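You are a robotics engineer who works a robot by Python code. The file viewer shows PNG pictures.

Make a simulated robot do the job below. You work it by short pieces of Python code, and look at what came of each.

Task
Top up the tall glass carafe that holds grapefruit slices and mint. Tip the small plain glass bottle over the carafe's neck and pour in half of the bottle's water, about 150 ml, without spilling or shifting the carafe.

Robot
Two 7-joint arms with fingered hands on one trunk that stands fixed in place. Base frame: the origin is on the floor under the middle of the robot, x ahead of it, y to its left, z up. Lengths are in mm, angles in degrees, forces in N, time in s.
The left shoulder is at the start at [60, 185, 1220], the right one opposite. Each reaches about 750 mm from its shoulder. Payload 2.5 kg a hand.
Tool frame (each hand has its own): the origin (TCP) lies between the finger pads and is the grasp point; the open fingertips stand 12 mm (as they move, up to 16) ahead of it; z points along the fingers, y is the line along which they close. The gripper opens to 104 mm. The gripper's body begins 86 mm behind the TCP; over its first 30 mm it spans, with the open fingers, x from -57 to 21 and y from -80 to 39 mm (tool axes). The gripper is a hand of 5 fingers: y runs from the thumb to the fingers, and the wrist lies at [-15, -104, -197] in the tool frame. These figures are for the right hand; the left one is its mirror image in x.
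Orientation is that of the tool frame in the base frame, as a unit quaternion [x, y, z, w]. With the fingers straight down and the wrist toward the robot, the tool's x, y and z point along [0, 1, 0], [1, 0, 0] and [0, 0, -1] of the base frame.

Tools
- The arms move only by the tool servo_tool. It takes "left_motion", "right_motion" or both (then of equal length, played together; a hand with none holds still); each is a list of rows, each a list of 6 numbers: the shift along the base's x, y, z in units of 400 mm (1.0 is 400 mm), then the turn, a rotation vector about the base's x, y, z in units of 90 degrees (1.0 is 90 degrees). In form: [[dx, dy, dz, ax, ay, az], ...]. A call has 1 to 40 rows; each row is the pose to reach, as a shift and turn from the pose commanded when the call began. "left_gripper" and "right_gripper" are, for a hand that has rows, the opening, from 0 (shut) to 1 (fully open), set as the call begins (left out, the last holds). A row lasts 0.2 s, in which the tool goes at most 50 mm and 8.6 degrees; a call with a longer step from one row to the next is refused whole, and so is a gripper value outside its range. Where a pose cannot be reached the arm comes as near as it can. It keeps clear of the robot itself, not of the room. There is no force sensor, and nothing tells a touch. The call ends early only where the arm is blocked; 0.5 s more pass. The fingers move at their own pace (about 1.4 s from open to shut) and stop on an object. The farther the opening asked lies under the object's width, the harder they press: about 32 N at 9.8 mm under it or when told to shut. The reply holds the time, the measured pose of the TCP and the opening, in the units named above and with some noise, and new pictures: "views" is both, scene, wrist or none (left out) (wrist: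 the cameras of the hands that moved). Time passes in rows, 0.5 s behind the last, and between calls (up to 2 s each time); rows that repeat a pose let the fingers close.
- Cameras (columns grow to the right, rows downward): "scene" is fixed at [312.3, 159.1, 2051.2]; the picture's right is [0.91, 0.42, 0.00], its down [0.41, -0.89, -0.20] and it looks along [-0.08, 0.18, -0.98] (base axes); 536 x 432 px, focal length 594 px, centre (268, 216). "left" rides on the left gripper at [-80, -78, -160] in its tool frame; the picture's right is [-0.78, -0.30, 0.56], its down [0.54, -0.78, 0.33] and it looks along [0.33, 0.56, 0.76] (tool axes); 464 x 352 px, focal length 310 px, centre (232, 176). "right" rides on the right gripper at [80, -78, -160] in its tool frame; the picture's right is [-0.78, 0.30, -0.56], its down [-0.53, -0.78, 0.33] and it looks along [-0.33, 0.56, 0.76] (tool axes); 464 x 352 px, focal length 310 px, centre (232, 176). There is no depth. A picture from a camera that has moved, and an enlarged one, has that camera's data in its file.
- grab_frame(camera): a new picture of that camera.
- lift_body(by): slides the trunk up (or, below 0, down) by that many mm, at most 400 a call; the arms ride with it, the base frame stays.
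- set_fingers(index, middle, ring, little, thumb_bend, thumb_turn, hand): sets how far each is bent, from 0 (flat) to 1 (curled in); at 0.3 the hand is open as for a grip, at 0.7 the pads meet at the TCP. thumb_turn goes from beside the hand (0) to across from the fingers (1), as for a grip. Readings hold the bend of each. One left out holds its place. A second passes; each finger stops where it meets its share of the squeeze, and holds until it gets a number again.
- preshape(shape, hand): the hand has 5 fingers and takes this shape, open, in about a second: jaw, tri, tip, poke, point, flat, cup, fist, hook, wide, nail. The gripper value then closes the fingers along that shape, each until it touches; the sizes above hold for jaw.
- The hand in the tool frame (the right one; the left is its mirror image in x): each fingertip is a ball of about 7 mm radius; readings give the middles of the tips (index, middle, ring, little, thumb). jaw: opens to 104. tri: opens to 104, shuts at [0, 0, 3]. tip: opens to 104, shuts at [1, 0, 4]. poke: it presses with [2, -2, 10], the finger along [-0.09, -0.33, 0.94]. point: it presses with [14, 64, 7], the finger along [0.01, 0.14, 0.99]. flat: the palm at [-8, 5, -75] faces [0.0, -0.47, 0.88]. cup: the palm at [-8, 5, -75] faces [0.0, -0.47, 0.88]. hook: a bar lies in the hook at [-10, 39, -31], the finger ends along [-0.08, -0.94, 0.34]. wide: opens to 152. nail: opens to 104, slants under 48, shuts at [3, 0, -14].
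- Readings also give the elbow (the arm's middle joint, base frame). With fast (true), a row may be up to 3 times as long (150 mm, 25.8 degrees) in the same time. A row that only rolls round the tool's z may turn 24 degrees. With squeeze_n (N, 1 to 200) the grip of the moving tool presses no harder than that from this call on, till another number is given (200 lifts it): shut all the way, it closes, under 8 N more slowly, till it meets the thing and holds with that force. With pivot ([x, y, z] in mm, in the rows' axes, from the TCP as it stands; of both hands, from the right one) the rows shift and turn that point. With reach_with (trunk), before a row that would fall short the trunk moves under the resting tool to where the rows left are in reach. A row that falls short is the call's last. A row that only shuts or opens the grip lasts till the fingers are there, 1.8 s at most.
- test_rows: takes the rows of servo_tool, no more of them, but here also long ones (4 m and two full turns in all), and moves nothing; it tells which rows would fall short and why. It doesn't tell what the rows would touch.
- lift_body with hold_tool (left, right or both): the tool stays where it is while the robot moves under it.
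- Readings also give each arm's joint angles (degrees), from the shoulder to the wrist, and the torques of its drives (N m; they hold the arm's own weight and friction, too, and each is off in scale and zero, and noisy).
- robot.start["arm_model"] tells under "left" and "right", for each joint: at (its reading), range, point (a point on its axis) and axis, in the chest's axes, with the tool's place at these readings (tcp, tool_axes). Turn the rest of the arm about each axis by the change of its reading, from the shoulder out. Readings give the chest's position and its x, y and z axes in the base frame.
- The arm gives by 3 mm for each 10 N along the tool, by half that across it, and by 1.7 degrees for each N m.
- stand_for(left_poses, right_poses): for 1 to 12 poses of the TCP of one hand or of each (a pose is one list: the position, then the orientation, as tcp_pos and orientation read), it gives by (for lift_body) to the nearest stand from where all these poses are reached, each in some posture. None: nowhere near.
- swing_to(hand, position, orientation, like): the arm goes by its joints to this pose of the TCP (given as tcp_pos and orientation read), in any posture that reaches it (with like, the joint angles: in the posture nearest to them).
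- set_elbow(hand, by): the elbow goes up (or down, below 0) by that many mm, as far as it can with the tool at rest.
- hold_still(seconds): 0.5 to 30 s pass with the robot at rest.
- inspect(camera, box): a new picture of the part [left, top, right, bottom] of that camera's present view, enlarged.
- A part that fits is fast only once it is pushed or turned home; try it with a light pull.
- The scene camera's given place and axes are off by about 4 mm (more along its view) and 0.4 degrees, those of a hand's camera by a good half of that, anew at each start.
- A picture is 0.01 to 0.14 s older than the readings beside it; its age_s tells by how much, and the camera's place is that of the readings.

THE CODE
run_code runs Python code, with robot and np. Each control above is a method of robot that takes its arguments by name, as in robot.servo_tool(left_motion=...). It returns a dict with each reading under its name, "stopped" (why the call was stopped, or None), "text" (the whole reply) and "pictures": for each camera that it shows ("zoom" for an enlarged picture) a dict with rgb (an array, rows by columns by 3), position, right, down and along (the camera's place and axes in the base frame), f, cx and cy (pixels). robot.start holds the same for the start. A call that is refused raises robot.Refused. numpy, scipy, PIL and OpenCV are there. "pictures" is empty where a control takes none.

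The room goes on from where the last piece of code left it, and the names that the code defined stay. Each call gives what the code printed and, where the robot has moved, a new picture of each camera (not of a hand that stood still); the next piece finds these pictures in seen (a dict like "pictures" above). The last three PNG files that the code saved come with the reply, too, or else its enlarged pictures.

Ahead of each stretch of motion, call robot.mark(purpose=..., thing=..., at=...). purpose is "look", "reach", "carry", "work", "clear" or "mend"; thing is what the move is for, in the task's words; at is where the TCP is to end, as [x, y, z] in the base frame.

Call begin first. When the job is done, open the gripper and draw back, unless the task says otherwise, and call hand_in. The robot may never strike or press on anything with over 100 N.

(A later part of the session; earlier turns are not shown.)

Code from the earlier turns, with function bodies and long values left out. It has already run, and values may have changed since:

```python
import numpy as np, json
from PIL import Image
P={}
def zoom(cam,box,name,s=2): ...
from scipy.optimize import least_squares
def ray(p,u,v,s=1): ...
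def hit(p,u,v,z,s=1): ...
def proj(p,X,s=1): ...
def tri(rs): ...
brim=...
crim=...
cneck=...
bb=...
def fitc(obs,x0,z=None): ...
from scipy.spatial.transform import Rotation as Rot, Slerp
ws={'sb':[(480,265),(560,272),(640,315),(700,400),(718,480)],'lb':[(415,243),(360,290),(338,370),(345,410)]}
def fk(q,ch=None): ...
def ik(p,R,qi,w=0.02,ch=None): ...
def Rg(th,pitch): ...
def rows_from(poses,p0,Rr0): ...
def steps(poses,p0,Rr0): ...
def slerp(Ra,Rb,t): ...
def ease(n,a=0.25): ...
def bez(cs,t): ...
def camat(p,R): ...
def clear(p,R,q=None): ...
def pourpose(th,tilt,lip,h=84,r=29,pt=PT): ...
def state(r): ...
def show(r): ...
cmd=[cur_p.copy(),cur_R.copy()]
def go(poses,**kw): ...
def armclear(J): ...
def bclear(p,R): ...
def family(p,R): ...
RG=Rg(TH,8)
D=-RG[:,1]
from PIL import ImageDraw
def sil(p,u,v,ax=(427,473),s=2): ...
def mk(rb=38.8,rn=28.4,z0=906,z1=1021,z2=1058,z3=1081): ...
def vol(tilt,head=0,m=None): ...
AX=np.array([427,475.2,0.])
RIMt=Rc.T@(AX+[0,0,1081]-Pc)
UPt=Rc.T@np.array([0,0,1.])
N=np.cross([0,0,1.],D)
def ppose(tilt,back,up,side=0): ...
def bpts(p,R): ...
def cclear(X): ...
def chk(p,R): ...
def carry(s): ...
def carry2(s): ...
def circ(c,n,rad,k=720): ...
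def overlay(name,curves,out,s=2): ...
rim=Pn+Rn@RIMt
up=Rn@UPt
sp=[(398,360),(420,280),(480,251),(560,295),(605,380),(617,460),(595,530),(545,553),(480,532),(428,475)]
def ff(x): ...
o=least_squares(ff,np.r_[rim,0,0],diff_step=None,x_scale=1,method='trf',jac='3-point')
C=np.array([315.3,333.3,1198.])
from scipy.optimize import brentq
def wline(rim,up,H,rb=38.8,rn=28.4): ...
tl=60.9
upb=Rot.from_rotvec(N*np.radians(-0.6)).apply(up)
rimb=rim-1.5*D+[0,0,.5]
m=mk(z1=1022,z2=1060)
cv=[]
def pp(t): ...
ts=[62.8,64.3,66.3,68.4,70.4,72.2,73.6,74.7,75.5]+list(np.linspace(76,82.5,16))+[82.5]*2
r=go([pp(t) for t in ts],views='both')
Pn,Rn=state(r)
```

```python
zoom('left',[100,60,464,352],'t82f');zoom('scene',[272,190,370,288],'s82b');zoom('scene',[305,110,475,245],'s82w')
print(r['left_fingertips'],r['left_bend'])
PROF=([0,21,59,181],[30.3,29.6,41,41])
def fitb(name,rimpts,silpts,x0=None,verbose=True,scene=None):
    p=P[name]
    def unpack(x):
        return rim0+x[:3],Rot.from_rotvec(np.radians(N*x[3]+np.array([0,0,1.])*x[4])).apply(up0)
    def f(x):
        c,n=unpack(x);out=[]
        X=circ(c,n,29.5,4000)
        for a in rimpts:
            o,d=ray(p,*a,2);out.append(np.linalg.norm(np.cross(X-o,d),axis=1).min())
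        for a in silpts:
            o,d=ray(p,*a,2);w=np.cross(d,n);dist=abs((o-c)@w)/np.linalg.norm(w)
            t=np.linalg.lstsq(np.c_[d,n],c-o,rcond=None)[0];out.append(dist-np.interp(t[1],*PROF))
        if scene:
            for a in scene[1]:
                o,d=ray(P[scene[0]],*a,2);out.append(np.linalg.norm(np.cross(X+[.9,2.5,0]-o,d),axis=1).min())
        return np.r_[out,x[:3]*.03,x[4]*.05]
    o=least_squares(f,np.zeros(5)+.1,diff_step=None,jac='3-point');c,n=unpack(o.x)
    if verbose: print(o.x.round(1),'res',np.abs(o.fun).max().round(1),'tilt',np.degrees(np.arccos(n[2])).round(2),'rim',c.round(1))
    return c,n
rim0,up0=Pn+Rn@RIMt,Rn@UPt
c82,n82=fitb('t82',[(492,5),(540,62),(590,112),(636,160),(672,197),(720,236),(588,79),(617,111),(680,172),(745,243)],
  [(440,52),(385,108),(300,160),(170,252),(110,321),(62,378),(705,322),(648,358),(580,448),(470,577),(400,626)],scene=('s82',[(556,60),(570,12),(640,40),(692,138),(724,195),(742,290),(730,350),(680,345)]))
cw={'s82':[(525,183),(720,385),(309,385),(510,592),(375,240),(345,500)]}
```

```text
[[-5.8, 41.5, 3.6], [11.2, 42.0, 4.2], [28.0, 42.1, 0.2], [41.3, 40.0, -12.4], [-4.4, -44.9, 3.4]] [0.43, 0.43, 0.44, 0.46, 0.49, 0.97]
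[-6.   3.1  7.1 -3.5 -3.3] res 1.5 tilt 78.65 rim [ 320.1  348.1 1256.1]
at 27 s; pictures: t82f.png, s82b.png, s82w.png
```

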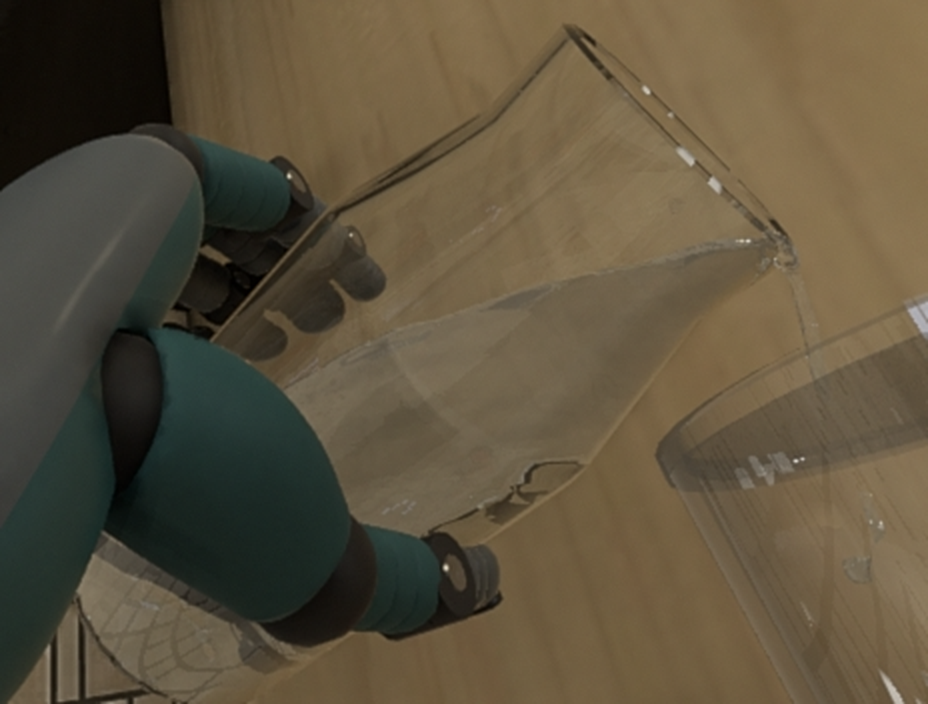

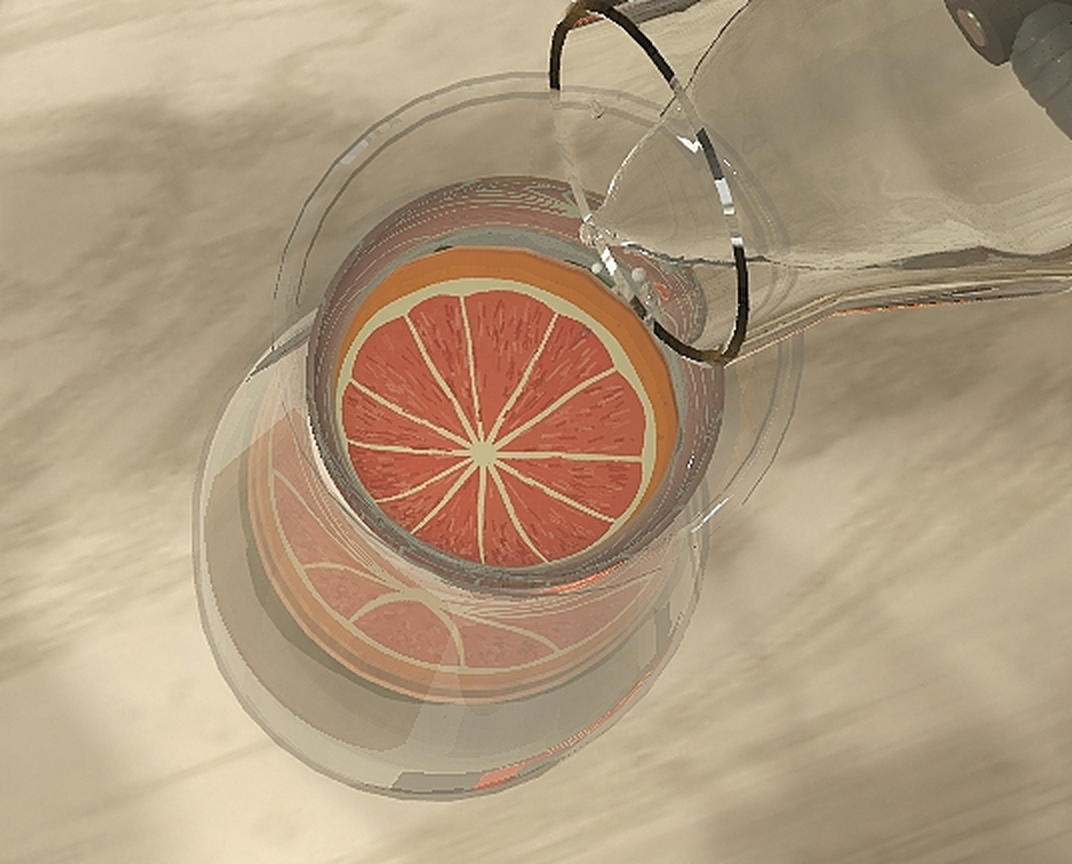

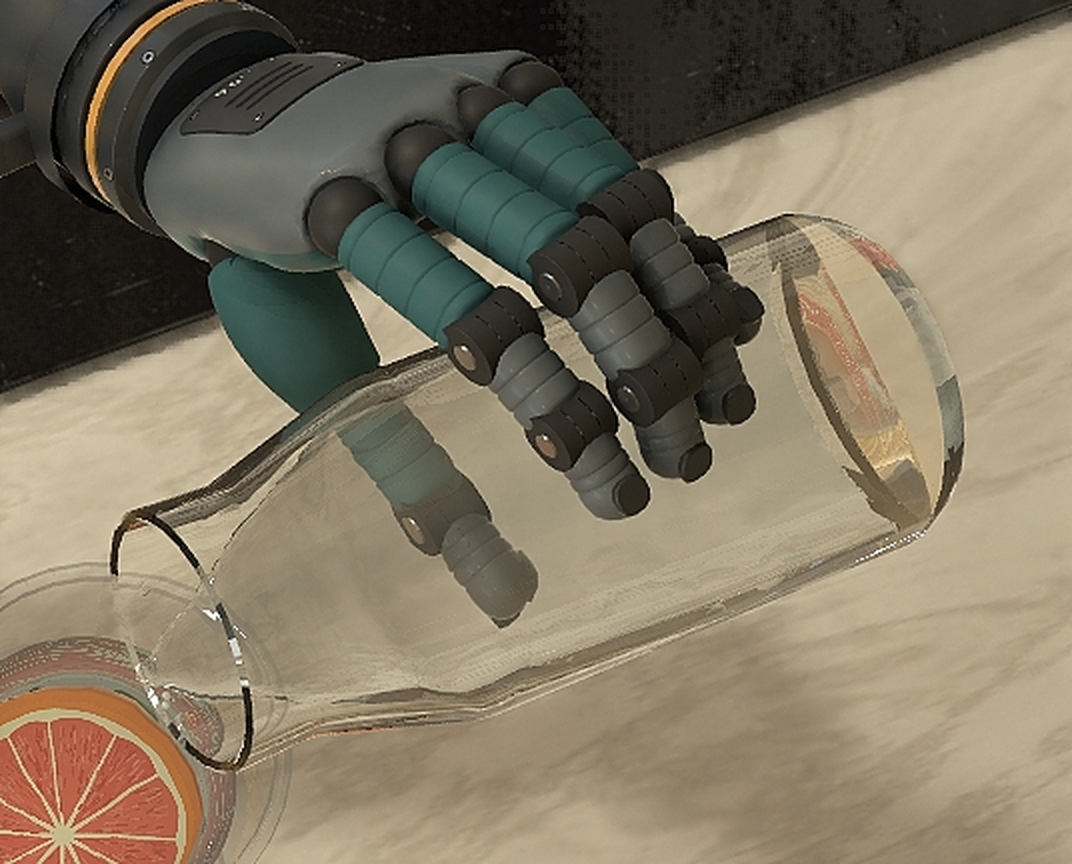

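```python
RIM2=Rn.T@(c82-Pn);UP2=Rn.T@n82
def lipof(c,n):
    e1=-(np.array([0,0,1.])-n*n[2]);e1/=np.linalg.norm(e1);return c+29.5*e1
LIP2=Rn.T@(lipof(c82,n82)-Pn)
Rb=cmd[1].copy();lip0=cmd[0]+Rb@LIP2;lip1=C-8*D+[0,0,21]
def pq(dl,lip):
    R=Rot.from_rotvec(N*np.radians(dl)).as_matrix()@Rb;return lip-R@LIP2,R
RIMt0,UPt0=RIMt.copy(),UPt.copy();RIMt,UPt=RIM2,UP2
path=[pq(4*s,lip0+(lip1-lip0)*s) for s in np.linspace(1/8,1,8)]
print(lip0.round(1),lip1.round(1),[chk(*x) for x in path])
assert min(chk(*x)[0] for x in path)>=6
r=go(path+[path[-1]]*3,views='both')
Pn,Rn=state(r);print('tilt',np.degrees(np.arccos((Rn@UPt)[2])),r['left_fingertips'])
zoom('left',[180,60,430,300],'t86');zoom('left',[320,150,464,352],'t86c');zoom('scene',[272,190,370,288],'s86')
```

```text
[ 315.   344.2 1226.2] [ 320.2  339.6 1219. ] [(12, 48), (12, 48), (12, 48), (11, 48), (11, 48), (10, 48), (10, 48), (9, 47)]
{'stopped': None, 'time_s': 31.1, 'left_tcp_pos': [391.0, 412.0, 1235.3], 'left_orientation': [0.603, 0.374, 0.333, 0.62], 'left_opening': 66.1, 'left_joint angles': [5.5, 31.2, 56.7, 97.0, 131.4, -62.8, -60.0], 'left_joint torques': [5.56, 9.32, 1.34, 4.63, 1.45, 0.8, 0.0], 'left_elbow': [92.0, 339.3, 998.9], 'chest position': [4.2, 2.9, 1220.1], 'right_tcp_pos': [323.3, 22.2, 1432.9]}
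err [1.2 0.4 0.4] [-0.1   0.04  0.06]
tilt 82.70047695743195 [[-5.8, 41.5, 3.6], [11.2, 42.0, 4.2], [28.0, 42.1, 0.2], [41.3, 40.0, -12.4], [-4.4, -44.9, 3.4]]
at 32 s; pictures: scene, left, t86.png, t86c.png, s86.png
```

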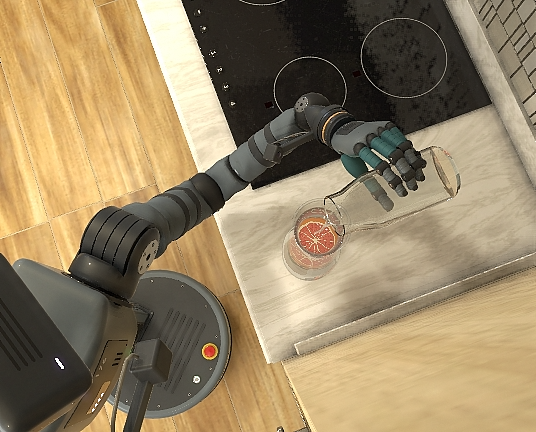

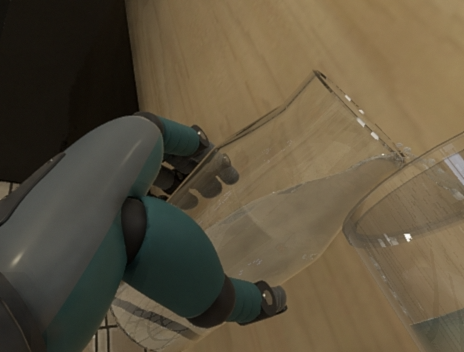

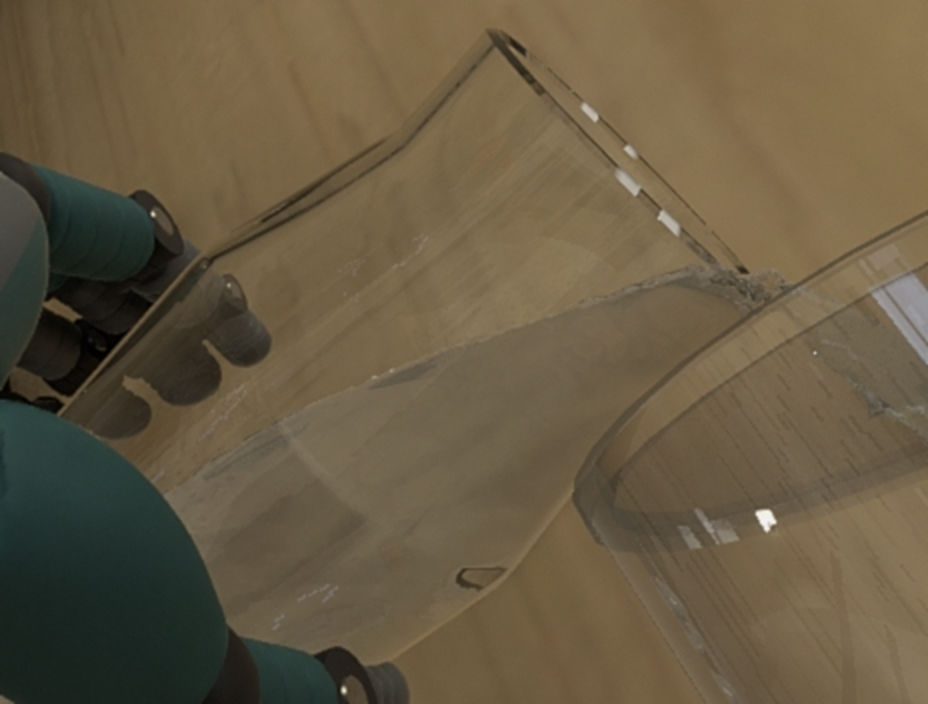

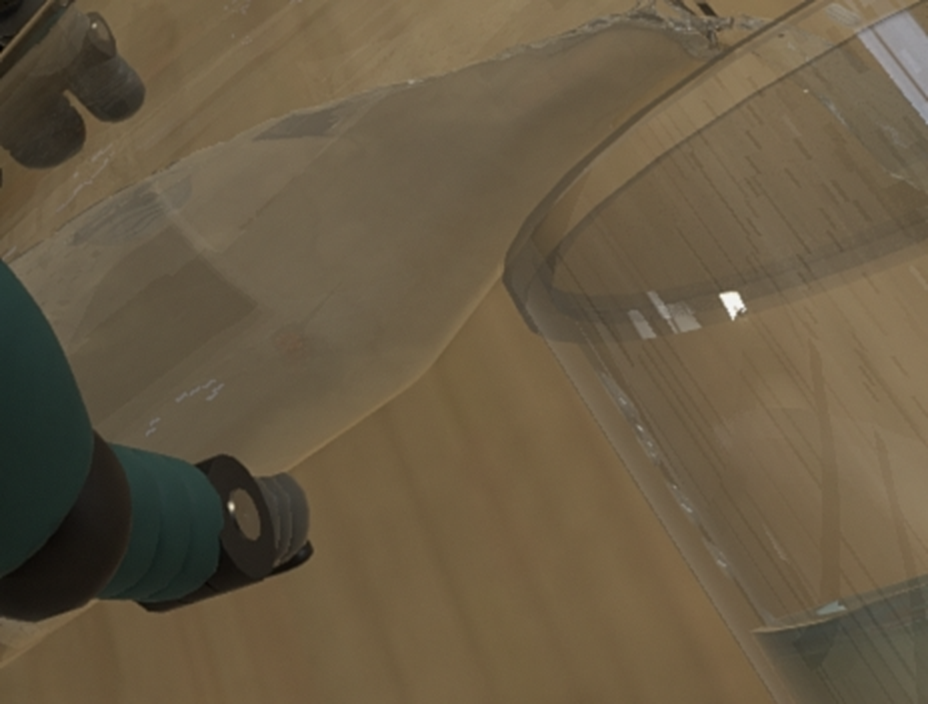

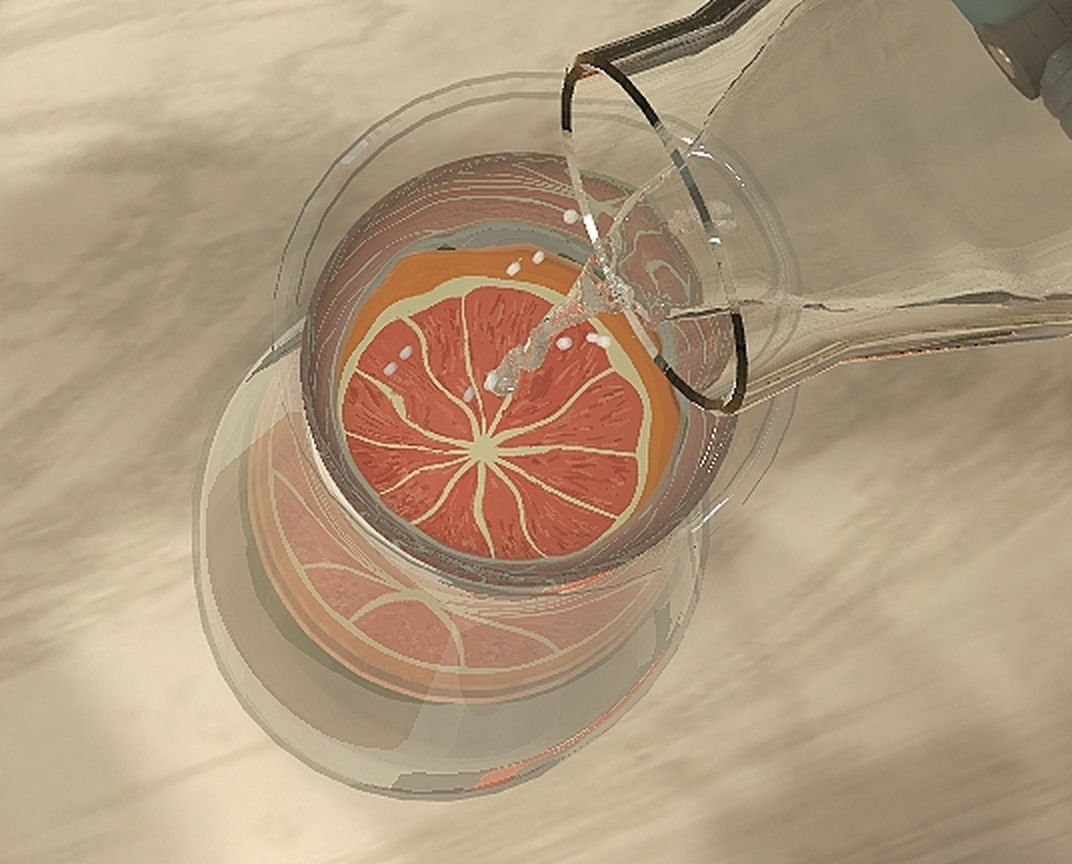

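```python
zoom('left',[320,150,464,352],'t86d');zoom('scene',[272,190,370,288],'s86b')
print('level t86c',sil(P['t86c'],757,630,ax=C[:2]),'wall',[sil(P['t86c'],*x,ax=C[:2]) for x in[(540,335),(640,490),(735,630),(778,700)]],P['t86c']['position'])
CS=np.array([316.2,335.8])
def lev(name,pts):
    def f(x): return [np.linalg.norm(hit(P[name],u,v,x[1],2)[:2]-CS)-x[0] for u,v in pts]
    o=least_squares(f,[36,1150]);return o.x.round(1),np.abs(o.fun).max().round(2)
print('init',lev('sc',cneck['sc']))
print('s82',lev('s82',[(525,183),(720,385),(309,385),(510,592),(375,240)]))
print('s82b',lev('s82b',[(520,175),(724,385),(307,385),(510,592),(375,232)]))
print('s86',lev('s86',[(520,152),(738,400),(301,370),(510,590),(370,213)]))
print([(t,round(vol(t,0,m))) for t in(78.65,82.7,83.3,84,84.5)])
```

```text
level t86c (np.float64(36.1), np.float64(1160.8)) wall [(np.float64(42.0), np.float64(1192.8)), (np.float64(39.9), np.float64(1175.2)), (np.float64(37.9), np.float64(1161.3)), (np.float64(37.3), np.float64(1155.1))] [ 211.1  418.2 1163.5]
init (array([  35.7, 1134.4]), np.float64(0.92))
s82 (array([  36.3, 1140.6]), np.float64(0.84))
s82b (array([  36.8, 1144.3]), np.float64(0.69))
s86 (array([  38.2, 1156.6]), np.float64(0.44))
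[(78.65, 252), (82.7, 171), (83.3, 160), (84, 147), (84.5, 138)]
at 35 s; pictures: t86d.png, s86b.png
```

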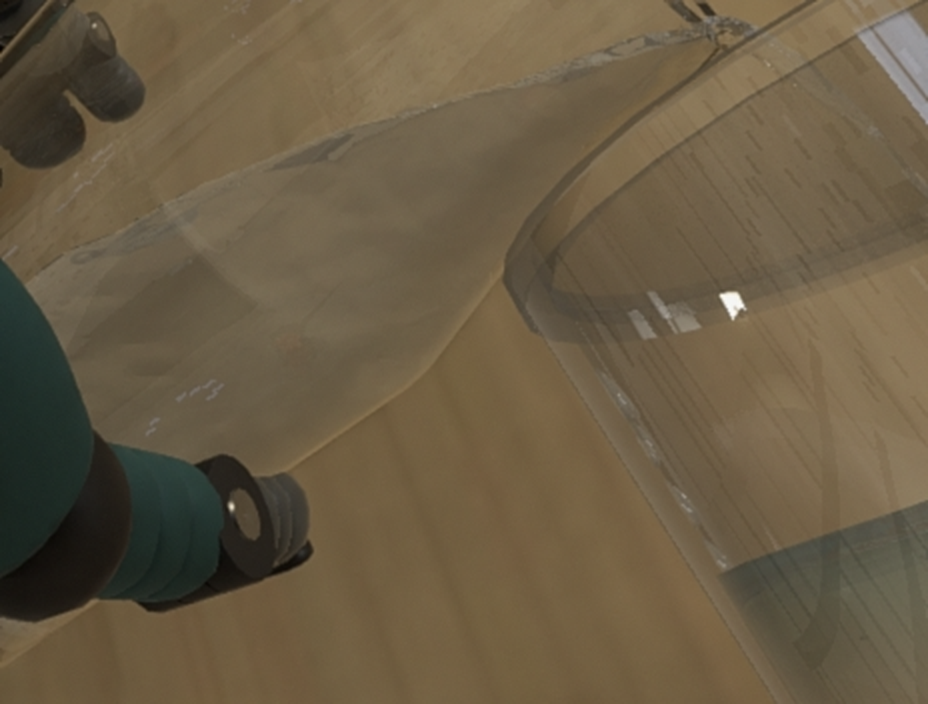

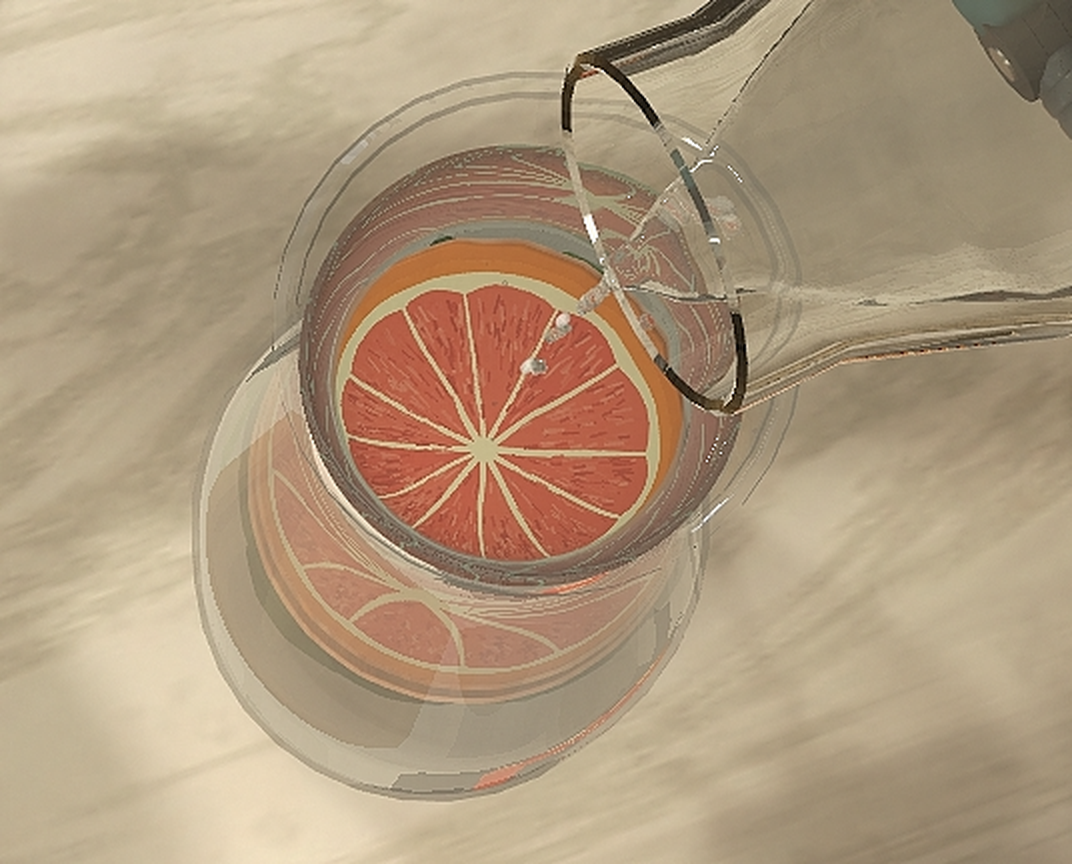

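```python
path=[pq(d_,lip1) for d_ in(4.5,5.0,5.5)]
print([chk(*x) for x in path])
r=go(path+[path[-1]]*7,views='both')
Pn,Rn=state(r);print('tilt',np.degrees(np.arccos((Rn@UPt)[2])),r['left_fingertips'])
zoom('left',[320,150,464,352],'t88c');zoom('scene',[272,190,370,288],'s88')
print('prev level',sil(P['t86d'],722,573,ax=C[:2]),lev('s86b',[(520,146),(741,400),(299,370),(510,591),(368,207)]))
```

```text
[(10, 48), (10, 48), (10, 49)]
{'stopped': None, 'time_s': 39.1, 'left_tcp_pos': [390.8, 411.7, 1236.1], 'left_orientation': [0.608, 0.367, 0.34, 0.616], 'left_opening': 66.1, 'left_joint angles': [6.1, 31.6, 56.7, 96.8, 131.5, -63.5, -60.7], 'left_joint torques': [5.64, 8.76, 1.34, 4.48, 1.39, 0.76, 0.0], 'left_elbow': [94.4, 341.1, 1001.7], 'chest position': [4.2, 2.8, 1220.1], 'right_tcp_pos': [323.4, 22.2, 1432.8]}
err [ 1.3  0.4 -1.4] [-0.08  0.34  0.02]
tilt 84.01072177857056 [[-5.8, 41.5, 3.6], [11.2, 42.0, 4.2], [27.0, 42.5, -0.3], [41.3, 40.0, -12.4], [-4.4, -44.9, 3.4]]
prev level (np.float64(36.6), np.float64(1166.1)) (array([  38.7, 1159.1]), np.float64(0.45))
at 40 s; pictures: scene, left, t88c.png, s88.png
```

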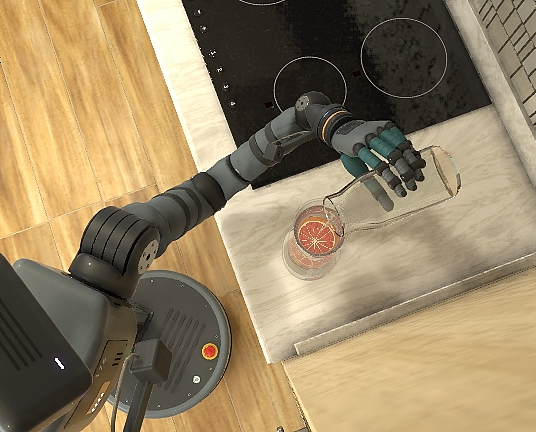

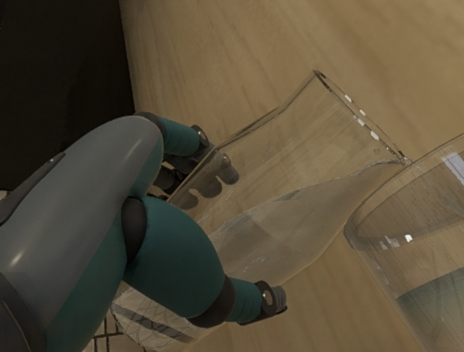

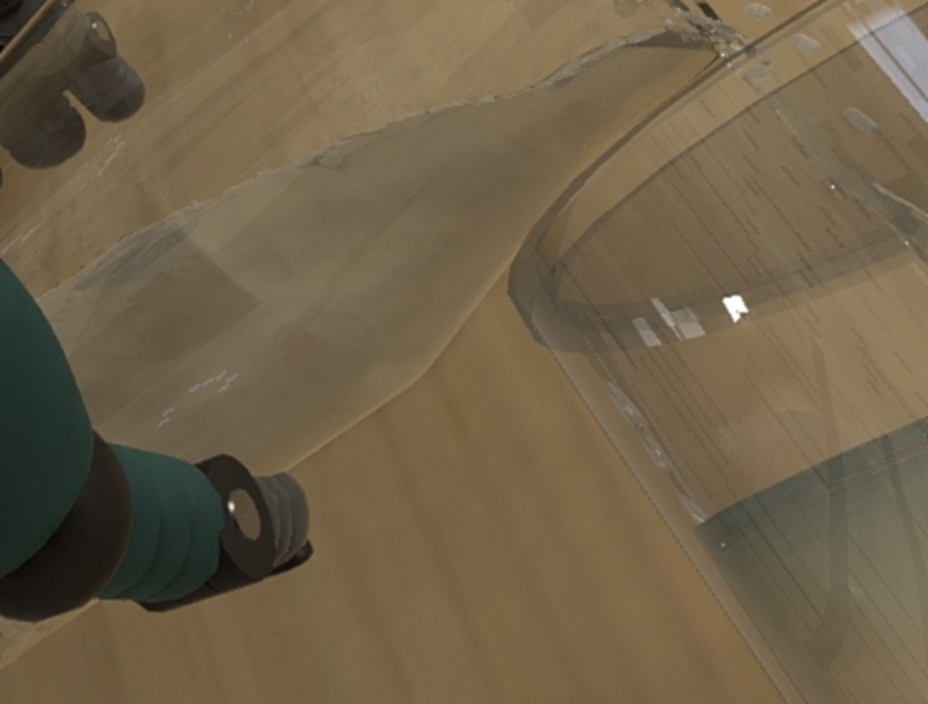

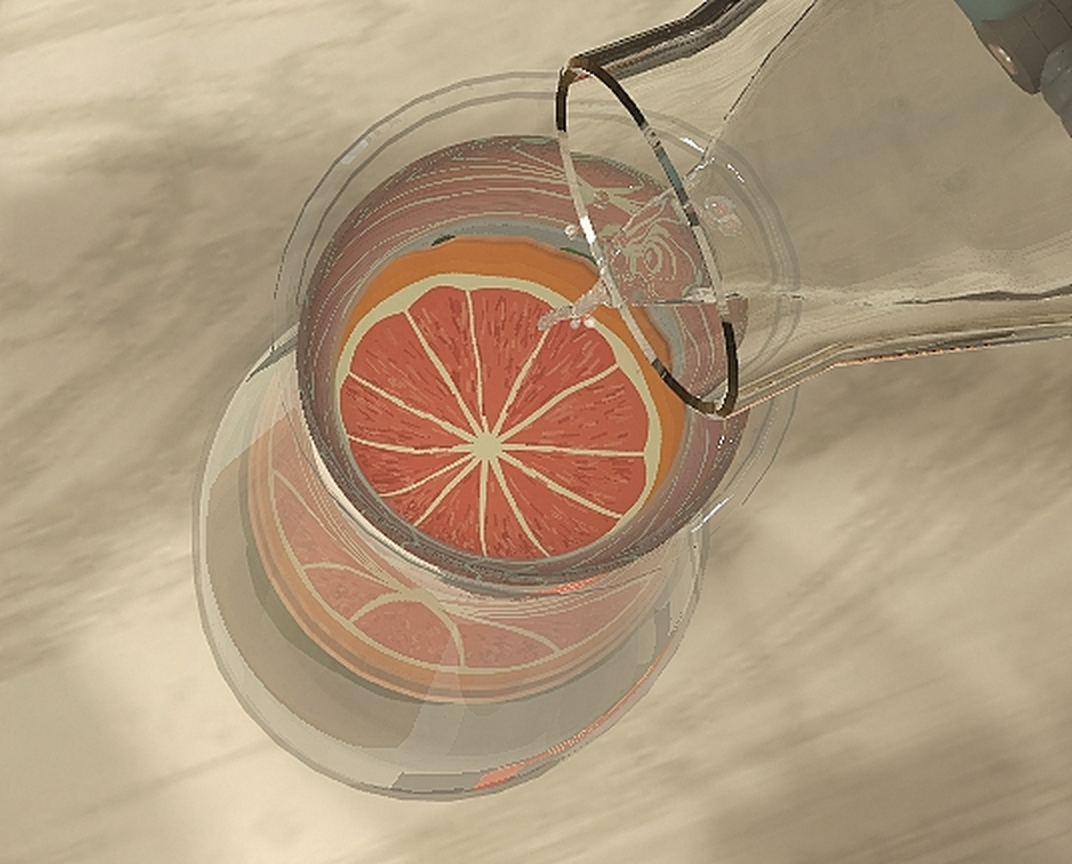

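```python
zoom('left',[320,150,464,352],'t88d');zoom('scene',[272,190,370,288],'s88b')
print(sil(P['t88c'],697,526,ax=C[:2]),lev('s88',[(520,136),(745,410),(296,365),(510,591),(365,199)]))
```

```text
(np.float64(37.1), np.float64(1170.0)) (array([  39.4, 1164. ]), np.float64(0.54))
at 43 s; pictures: t88d.png, s88b.png
```

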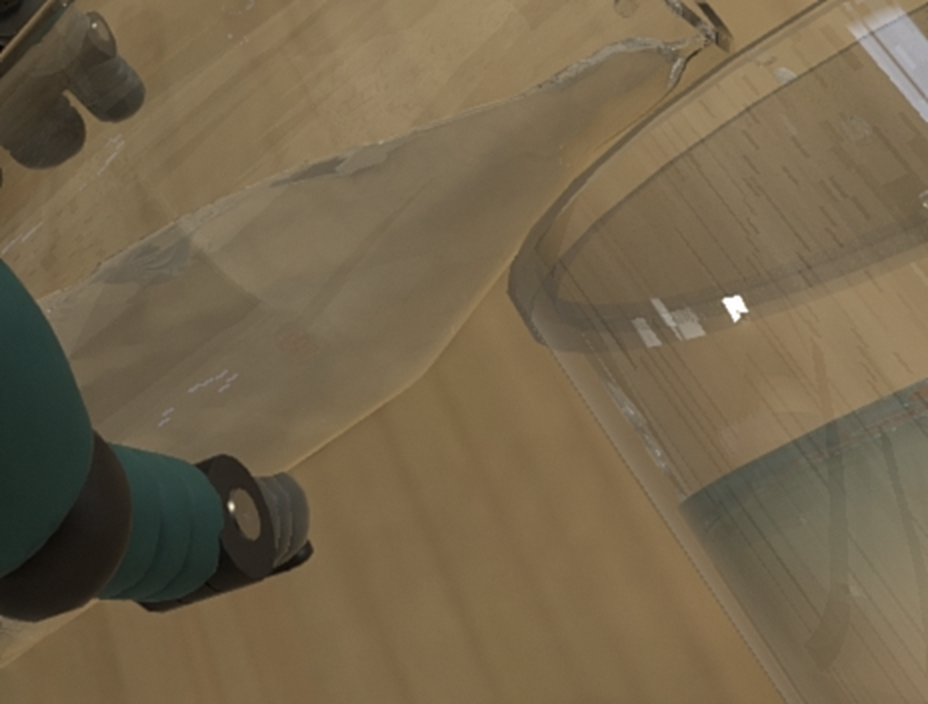

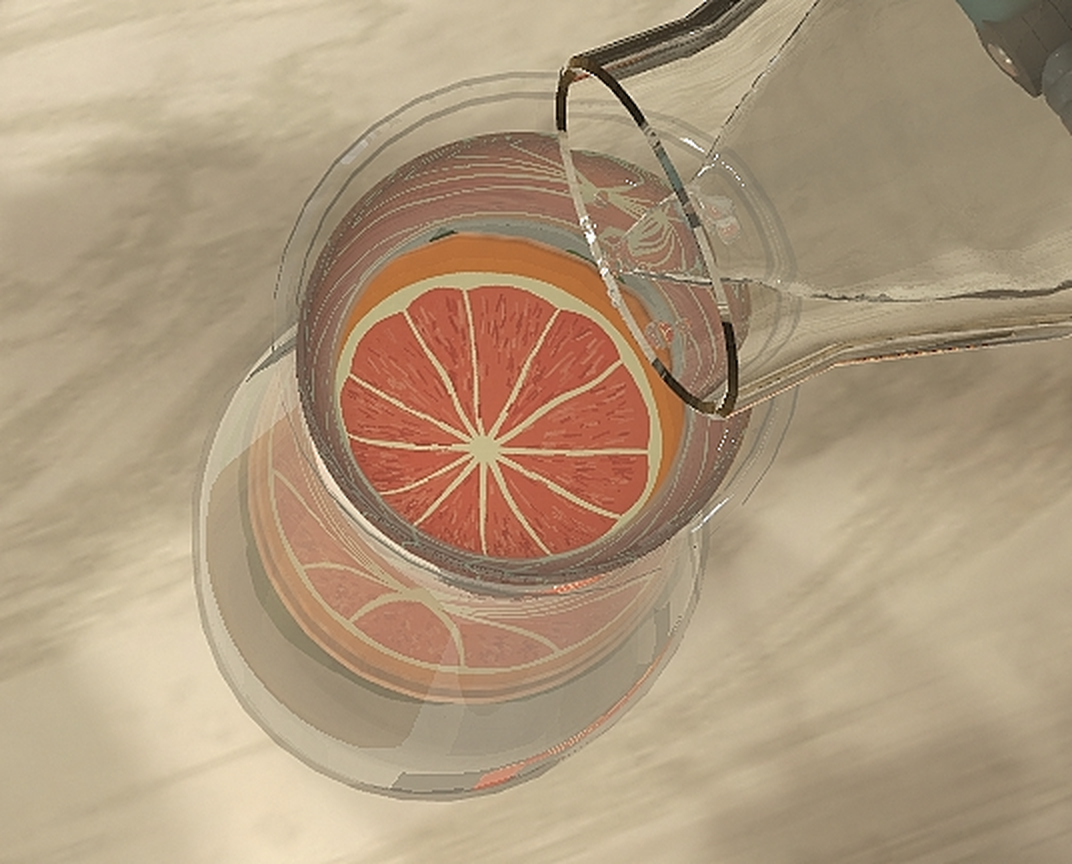

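```python
def align(a,b):
    v=np.cross(a,b);s=np.linalg.norm(v);return Rot.from_rotvec(v/s*np.arctan2(s,a@b)).as_matrix() if s>1e-9 else np.eye(3)
RU=align(RG@UP2,np.array([0,0,1.]))@RG
pH=AX+[0,0,1081+22]-RU@RIM2
pA,RA=cmd[0].copy(),cmd[1].copy()
seg1=[]
for s in np.linspace(0,1,41):
    seg1.append(pq(5.5-22*s,lip1+(C-15*D+[0,0,45]-lip1)*s))
pB,RB=seg1[-1]
seg2=[]
for s in np.linspace(0,1,121)[1:]:
    seg2.append((bez([pB,pB-D*25+[0,0,-3],pH+[0,0,225],pH+[0,0,110],pH],s),slerp(RB,RU,1-max(0,1-s/.8)**1.25)))
dense=seg1+seg2
st=steps(dense[1:],*dense[0]);Ls=np.r_[0,np.cumsum(np.hypot(st[:,0]/24,st[:,1]/4.5))]
def at(l):
    x=np.interp(l,Ls,np.arange(len(Ls)));i=min(int(x),len(dense)-2);f=x-i
    return dense[i][0]*(1-f)+dense[i+1][0]*f,slerp(dense[i][1],dense[i+1][1],f)
path=[at(Ls[-1]*s) for s in ease(29,.17)]
q=np.array(r['left_joint angles'])
for p,R in path:
    q,e=ik(p,R,q);print(p.round(),round(np.degrees(np.arccos(min(1,(R@UP2)[2])))),chk(p,R),round(armclear(fk(q)[2])),end=' | ')
print(steps(path,*cmd).max(0))
assert min(chk(*x)[0] for x in path)>=8
robot.mark(purpose='carry',thing='small plain glass bottle',at=(pH-[0,0,22]).round().tolist())
r=go(path,views='both')
Pn,Rn=state(r);print(r['left_fingertips'])
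zoom('left',[180,60,430,300],'h1');zoom('left',[90,170,300,352],'h1low');zoom('scene',[358,155,450,247],'sh1')
```

```text
[ 390.  412. 1237.] 83 (11, 48) 79 | [ 390.  412. 1236.] 82 (11, 47) 80 | [ 391.  413. 1234.] 80 (12, 46) 81 | [ 392.  415. 1232.] 76 (13, 44) 83 | [ 393.  416. 1230.] 72 (15, 42) 85 | [ 393.  416. 1227.] 68 (16, 39) 87 | [ 394.  417. 1224.] 63 (16, 35) 88 | [ 396.  419. 1223.] 59 (21, 35) 90 | [ 399.  424. 1222.] 54 (26, 36) 91 | [ 402.  428. 1222.] 50 (32, 38) 92 | [ 405.  432. 1221.] 46 (39, 40) 92 | [ 408.  437. 1219.] 41 (45, 43) 92 | [ 411.  441. 1216.] 37 (50, 45) 93 | [ 414.  446. 1212.] 33 (55, 49) 94 | [ 417.  450. 1206.] 28 (60, 52) 94 | [ 419.  454. 1199.] 24 (64, 55) 95 | [ 422.  458. 1189.] 20 (69, 58) 96 | [ 424.  461. 1178.] 16 (73, 60) 97 | [ 425.  464. 1165.] 12 (78, 62) 98 | [ 427.  466. 1150.] 9 (82, 64) 99 | [ 428.  468. 1133.] 5 (85, 64) 99 | [ 429.  469. 1115.] 3 (83, 63) 100 | [ 429.  470. 1094.] 0 (83, 61) 100 | [ 430.  471. 1071.] 0 (84, 59) 101 | [ 430.  471. 1049.] 0 (84, 60) 101 | [ 430.  471. 1031.] 0 (84, 60) 101 | [ 430.  471. 1019.] 0 (84, 60) 101 | [ 430.  471. 1012.] 0 (84, 60) 101 | [ 430.  471. 1006.] 0 (84, 60) 101 | [23.96267864  4.49312089]
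{'stopped': None, 'time_s': 48.8, 'left_tcp_pos': [428.5, 471.5, 1005.2], 'left_orientation': [0.269, 0.726, -0.184, 0.606], 'left_opening': 65.6, 'left_joint angles': [-26.0, 41.1, 38.2, 89.1, 122.1, -29.2, 3.8], 'left_joint torques': [4.2, 8.57, 4.9, 5.08, 1.0, 0.51, 0.05], 'left_elbow': [-11.3, 372.6, 1038.7], 'chest position': [1.4, 3.2, 1220.0], 'right_tcp_pos': [323.4, 22.2, 1432.9]}
err [-1.4  0.1 -0.5] [-0.19  0.31  0.21]
[[-5.8, 41.5, 3.6], [10.9, 43.0, 3.7], [28.3, 42.0, 0.0], [41.7, 40.9, -12.2], [-3.7, -44.6, 2.8]]
at 49 s; pictures: scene, left, h1.png, h1low.png, sh1.png
```

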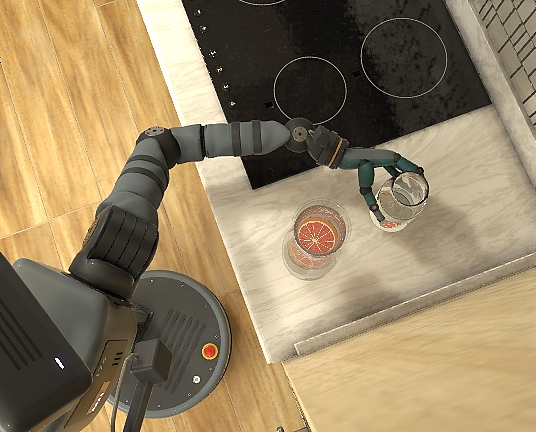

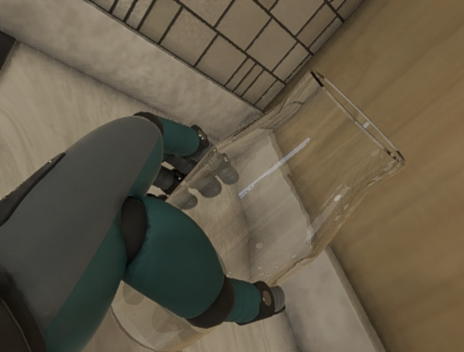

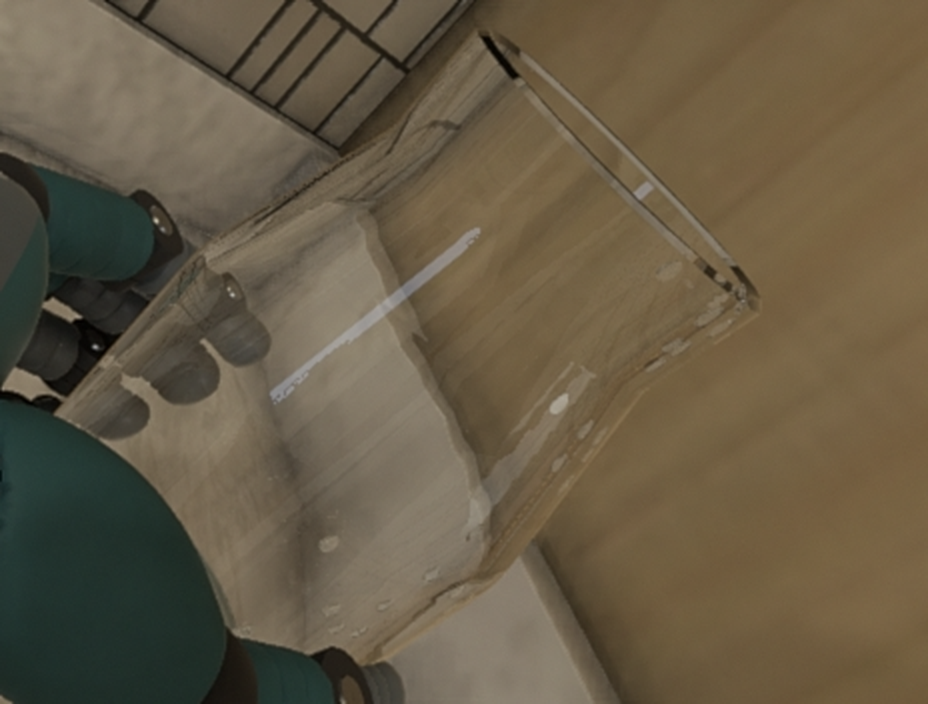

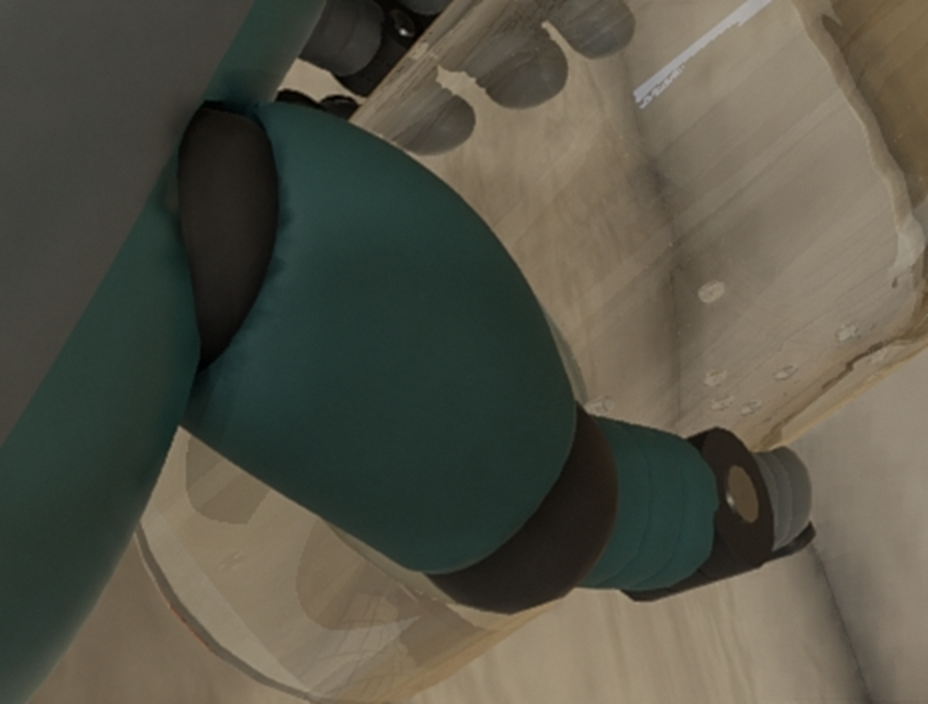

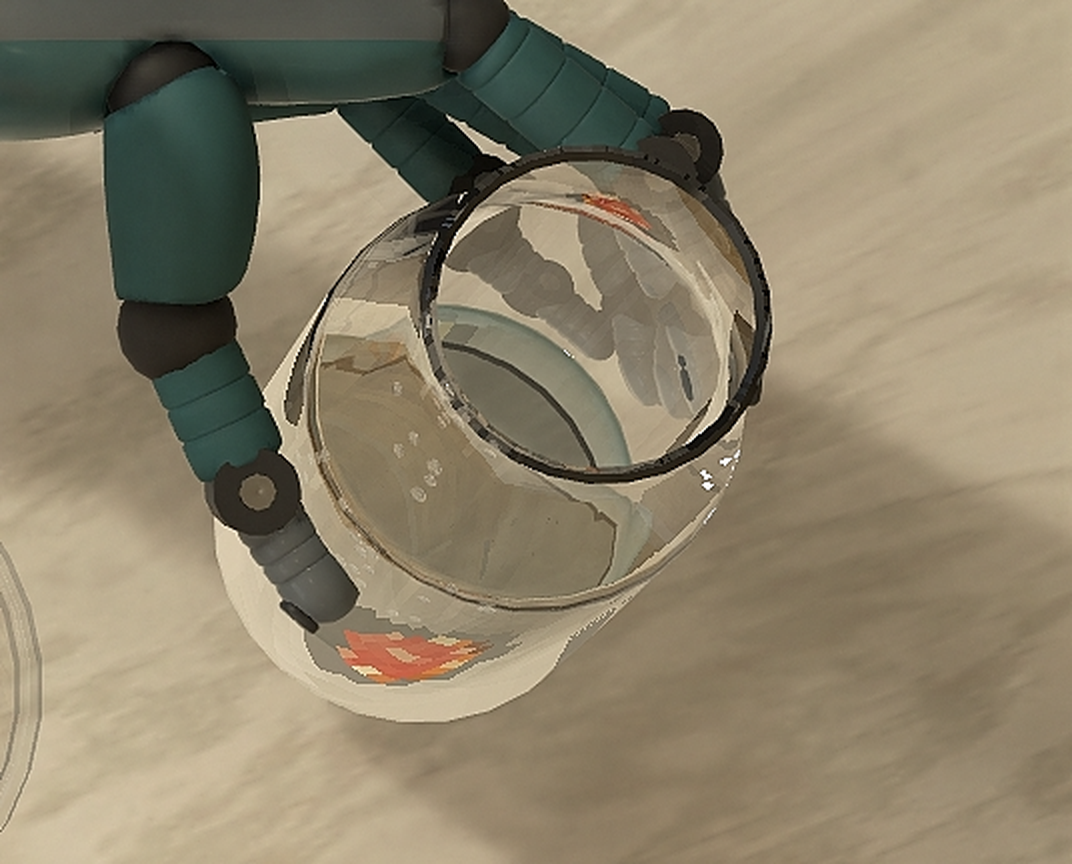

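```python
def fitu(name,rimpts,silpts,scene,c0):
    p=P[name]
    def unpack(x): return c0+x[:3],Rot.from_rotvec(np.radians([x[3],x[4],0])).apply([0,0,1.])
    def f(x):
        c,n=unpack(x);out=[];X=circ(c,n,29.5,4000)
        for a in rimpts:
            o,d=ray(p,*a,2);out.append(np.linalg.norm(np.cross(X-o,d),axis=1).min())
        for a in silpts:
            o,d=ray(p,*a,2);w=np.cross(d,n);dist=abs((o-c)@w)/np.linalg.norm(w)
            t=np.linalg.lstsq(np.c_[d,n],c-o,rcond=None)[0];out.append(dist-np.interp(t[1],*PROF))
        for a in scene[1]:
            o,d=ray(P[scene[0]],*a,2);out.append(np.linalg.norm(np.cross(X-o,d),axis=1).min())
        return np.r_[out]
    return f,unpack
def sfit(name,rimp,basep,zr):
    a=fitc({name:rimp},[427,473,30],z=zr)[0];b=fitc({name:basep},[427,473,40],z=zr-177)[0];return a,b
print('start',sfit('sb',brim['sb'],bb['sb'],1081))
rp=[(427,310),(480,190),(595,153),(715,197),(764,310),(720,430),(600,476),(480,428)];bp=[(215,540),(240,625),(310,690),(420,722),(520,697),(228,455)]
print('now',sfit('sh1',rp,bp,1103))
print('hand rim',[sil(P['h1'],*x,ax=(426,475)) for x in[(481,32),(761,305),(393,135),(640,393),(205,252),(505,572),(55,411),(385,658)]])
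print('ref ',[sil(P['ref_closed'],*x,ax=(426,475)) for x in[(530,33),(779,329),(440,122),(657,398),(232,217),(503,570),(55,380),(385,640)]])
def wl(name,pts,cen,rad):
    return least_squares(lambda x:[np.linalg.norm(hit(P[name],u,v,x[0],2)[:2]-cen)-rad for u,v in pts],[960]).x.round(1)
a0,b0=sfit('sb',brim['sb'],bb['sb'],1081);a1,b1=sfit('sh1',rp,bp,1103)
for rad in(39,40.5):
    print(rad,'water start',wl('sb',ws['sb'],(a0[:2]*.4+b0[:2]*.6),rad),'now(-22)',wl('sh1',[(445,305),(510,318),(570,352),(612,405),(632,462)],(a1[:2]*.2+b1[:2]*.8),rad)-22)
```

```text
start (array([427.2, 475.7,  29.4]), array([428. , 477.5,  41. ]))
now (array([422.9, 476.6,  29.6]), array([426.4, 476.9,  40.6]))
hand rim [(np.float64(31.4), np.float64(1101.7)), (np.float64(29.8), np.float64(1102.7)), (np.float64(30.3), np.float64(1080.5)), (np.float64(29.6), np.float64(1080.7)), (np.float64(40.6), np.float64(1041.6)), (np.float64(40.2), np.float64(1043.7)), (np.float64(41.8), np.float64(991.4)), (np.float64(40.7), np.float64(1013.4))]
ref  [(np.float64(32.0), np.float64(1081.2)), (np.float64(28.8), np.float64(1081.5)), (np.float64(30.6), np.float64(1061.4)), (np.float64(28.2), np.float64(1061.0)), (np.float64(42.6), np.float64(1022.1)), (np.float64(39.4), np.float64(1023.1)), (np.float64(42.6), np.float64(966.6)), (np.float64(39.9), np.float64(995.5))]
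39 water start [966.4] now(-22) [938.9]
40.5 water start [961.5] now(-22) [934.1]
at 49 s; pictures: none, as the robot has not moved
```

```python
zoom('left',[195,225,265,295],'wz');zoom('left',[130,275,215,345],'wz2')
zoom('scene',[272,190,370,288],'sc_end')
```

```text
at 49 s; pictures: wz.png, wz2.png, sc_end.png
```

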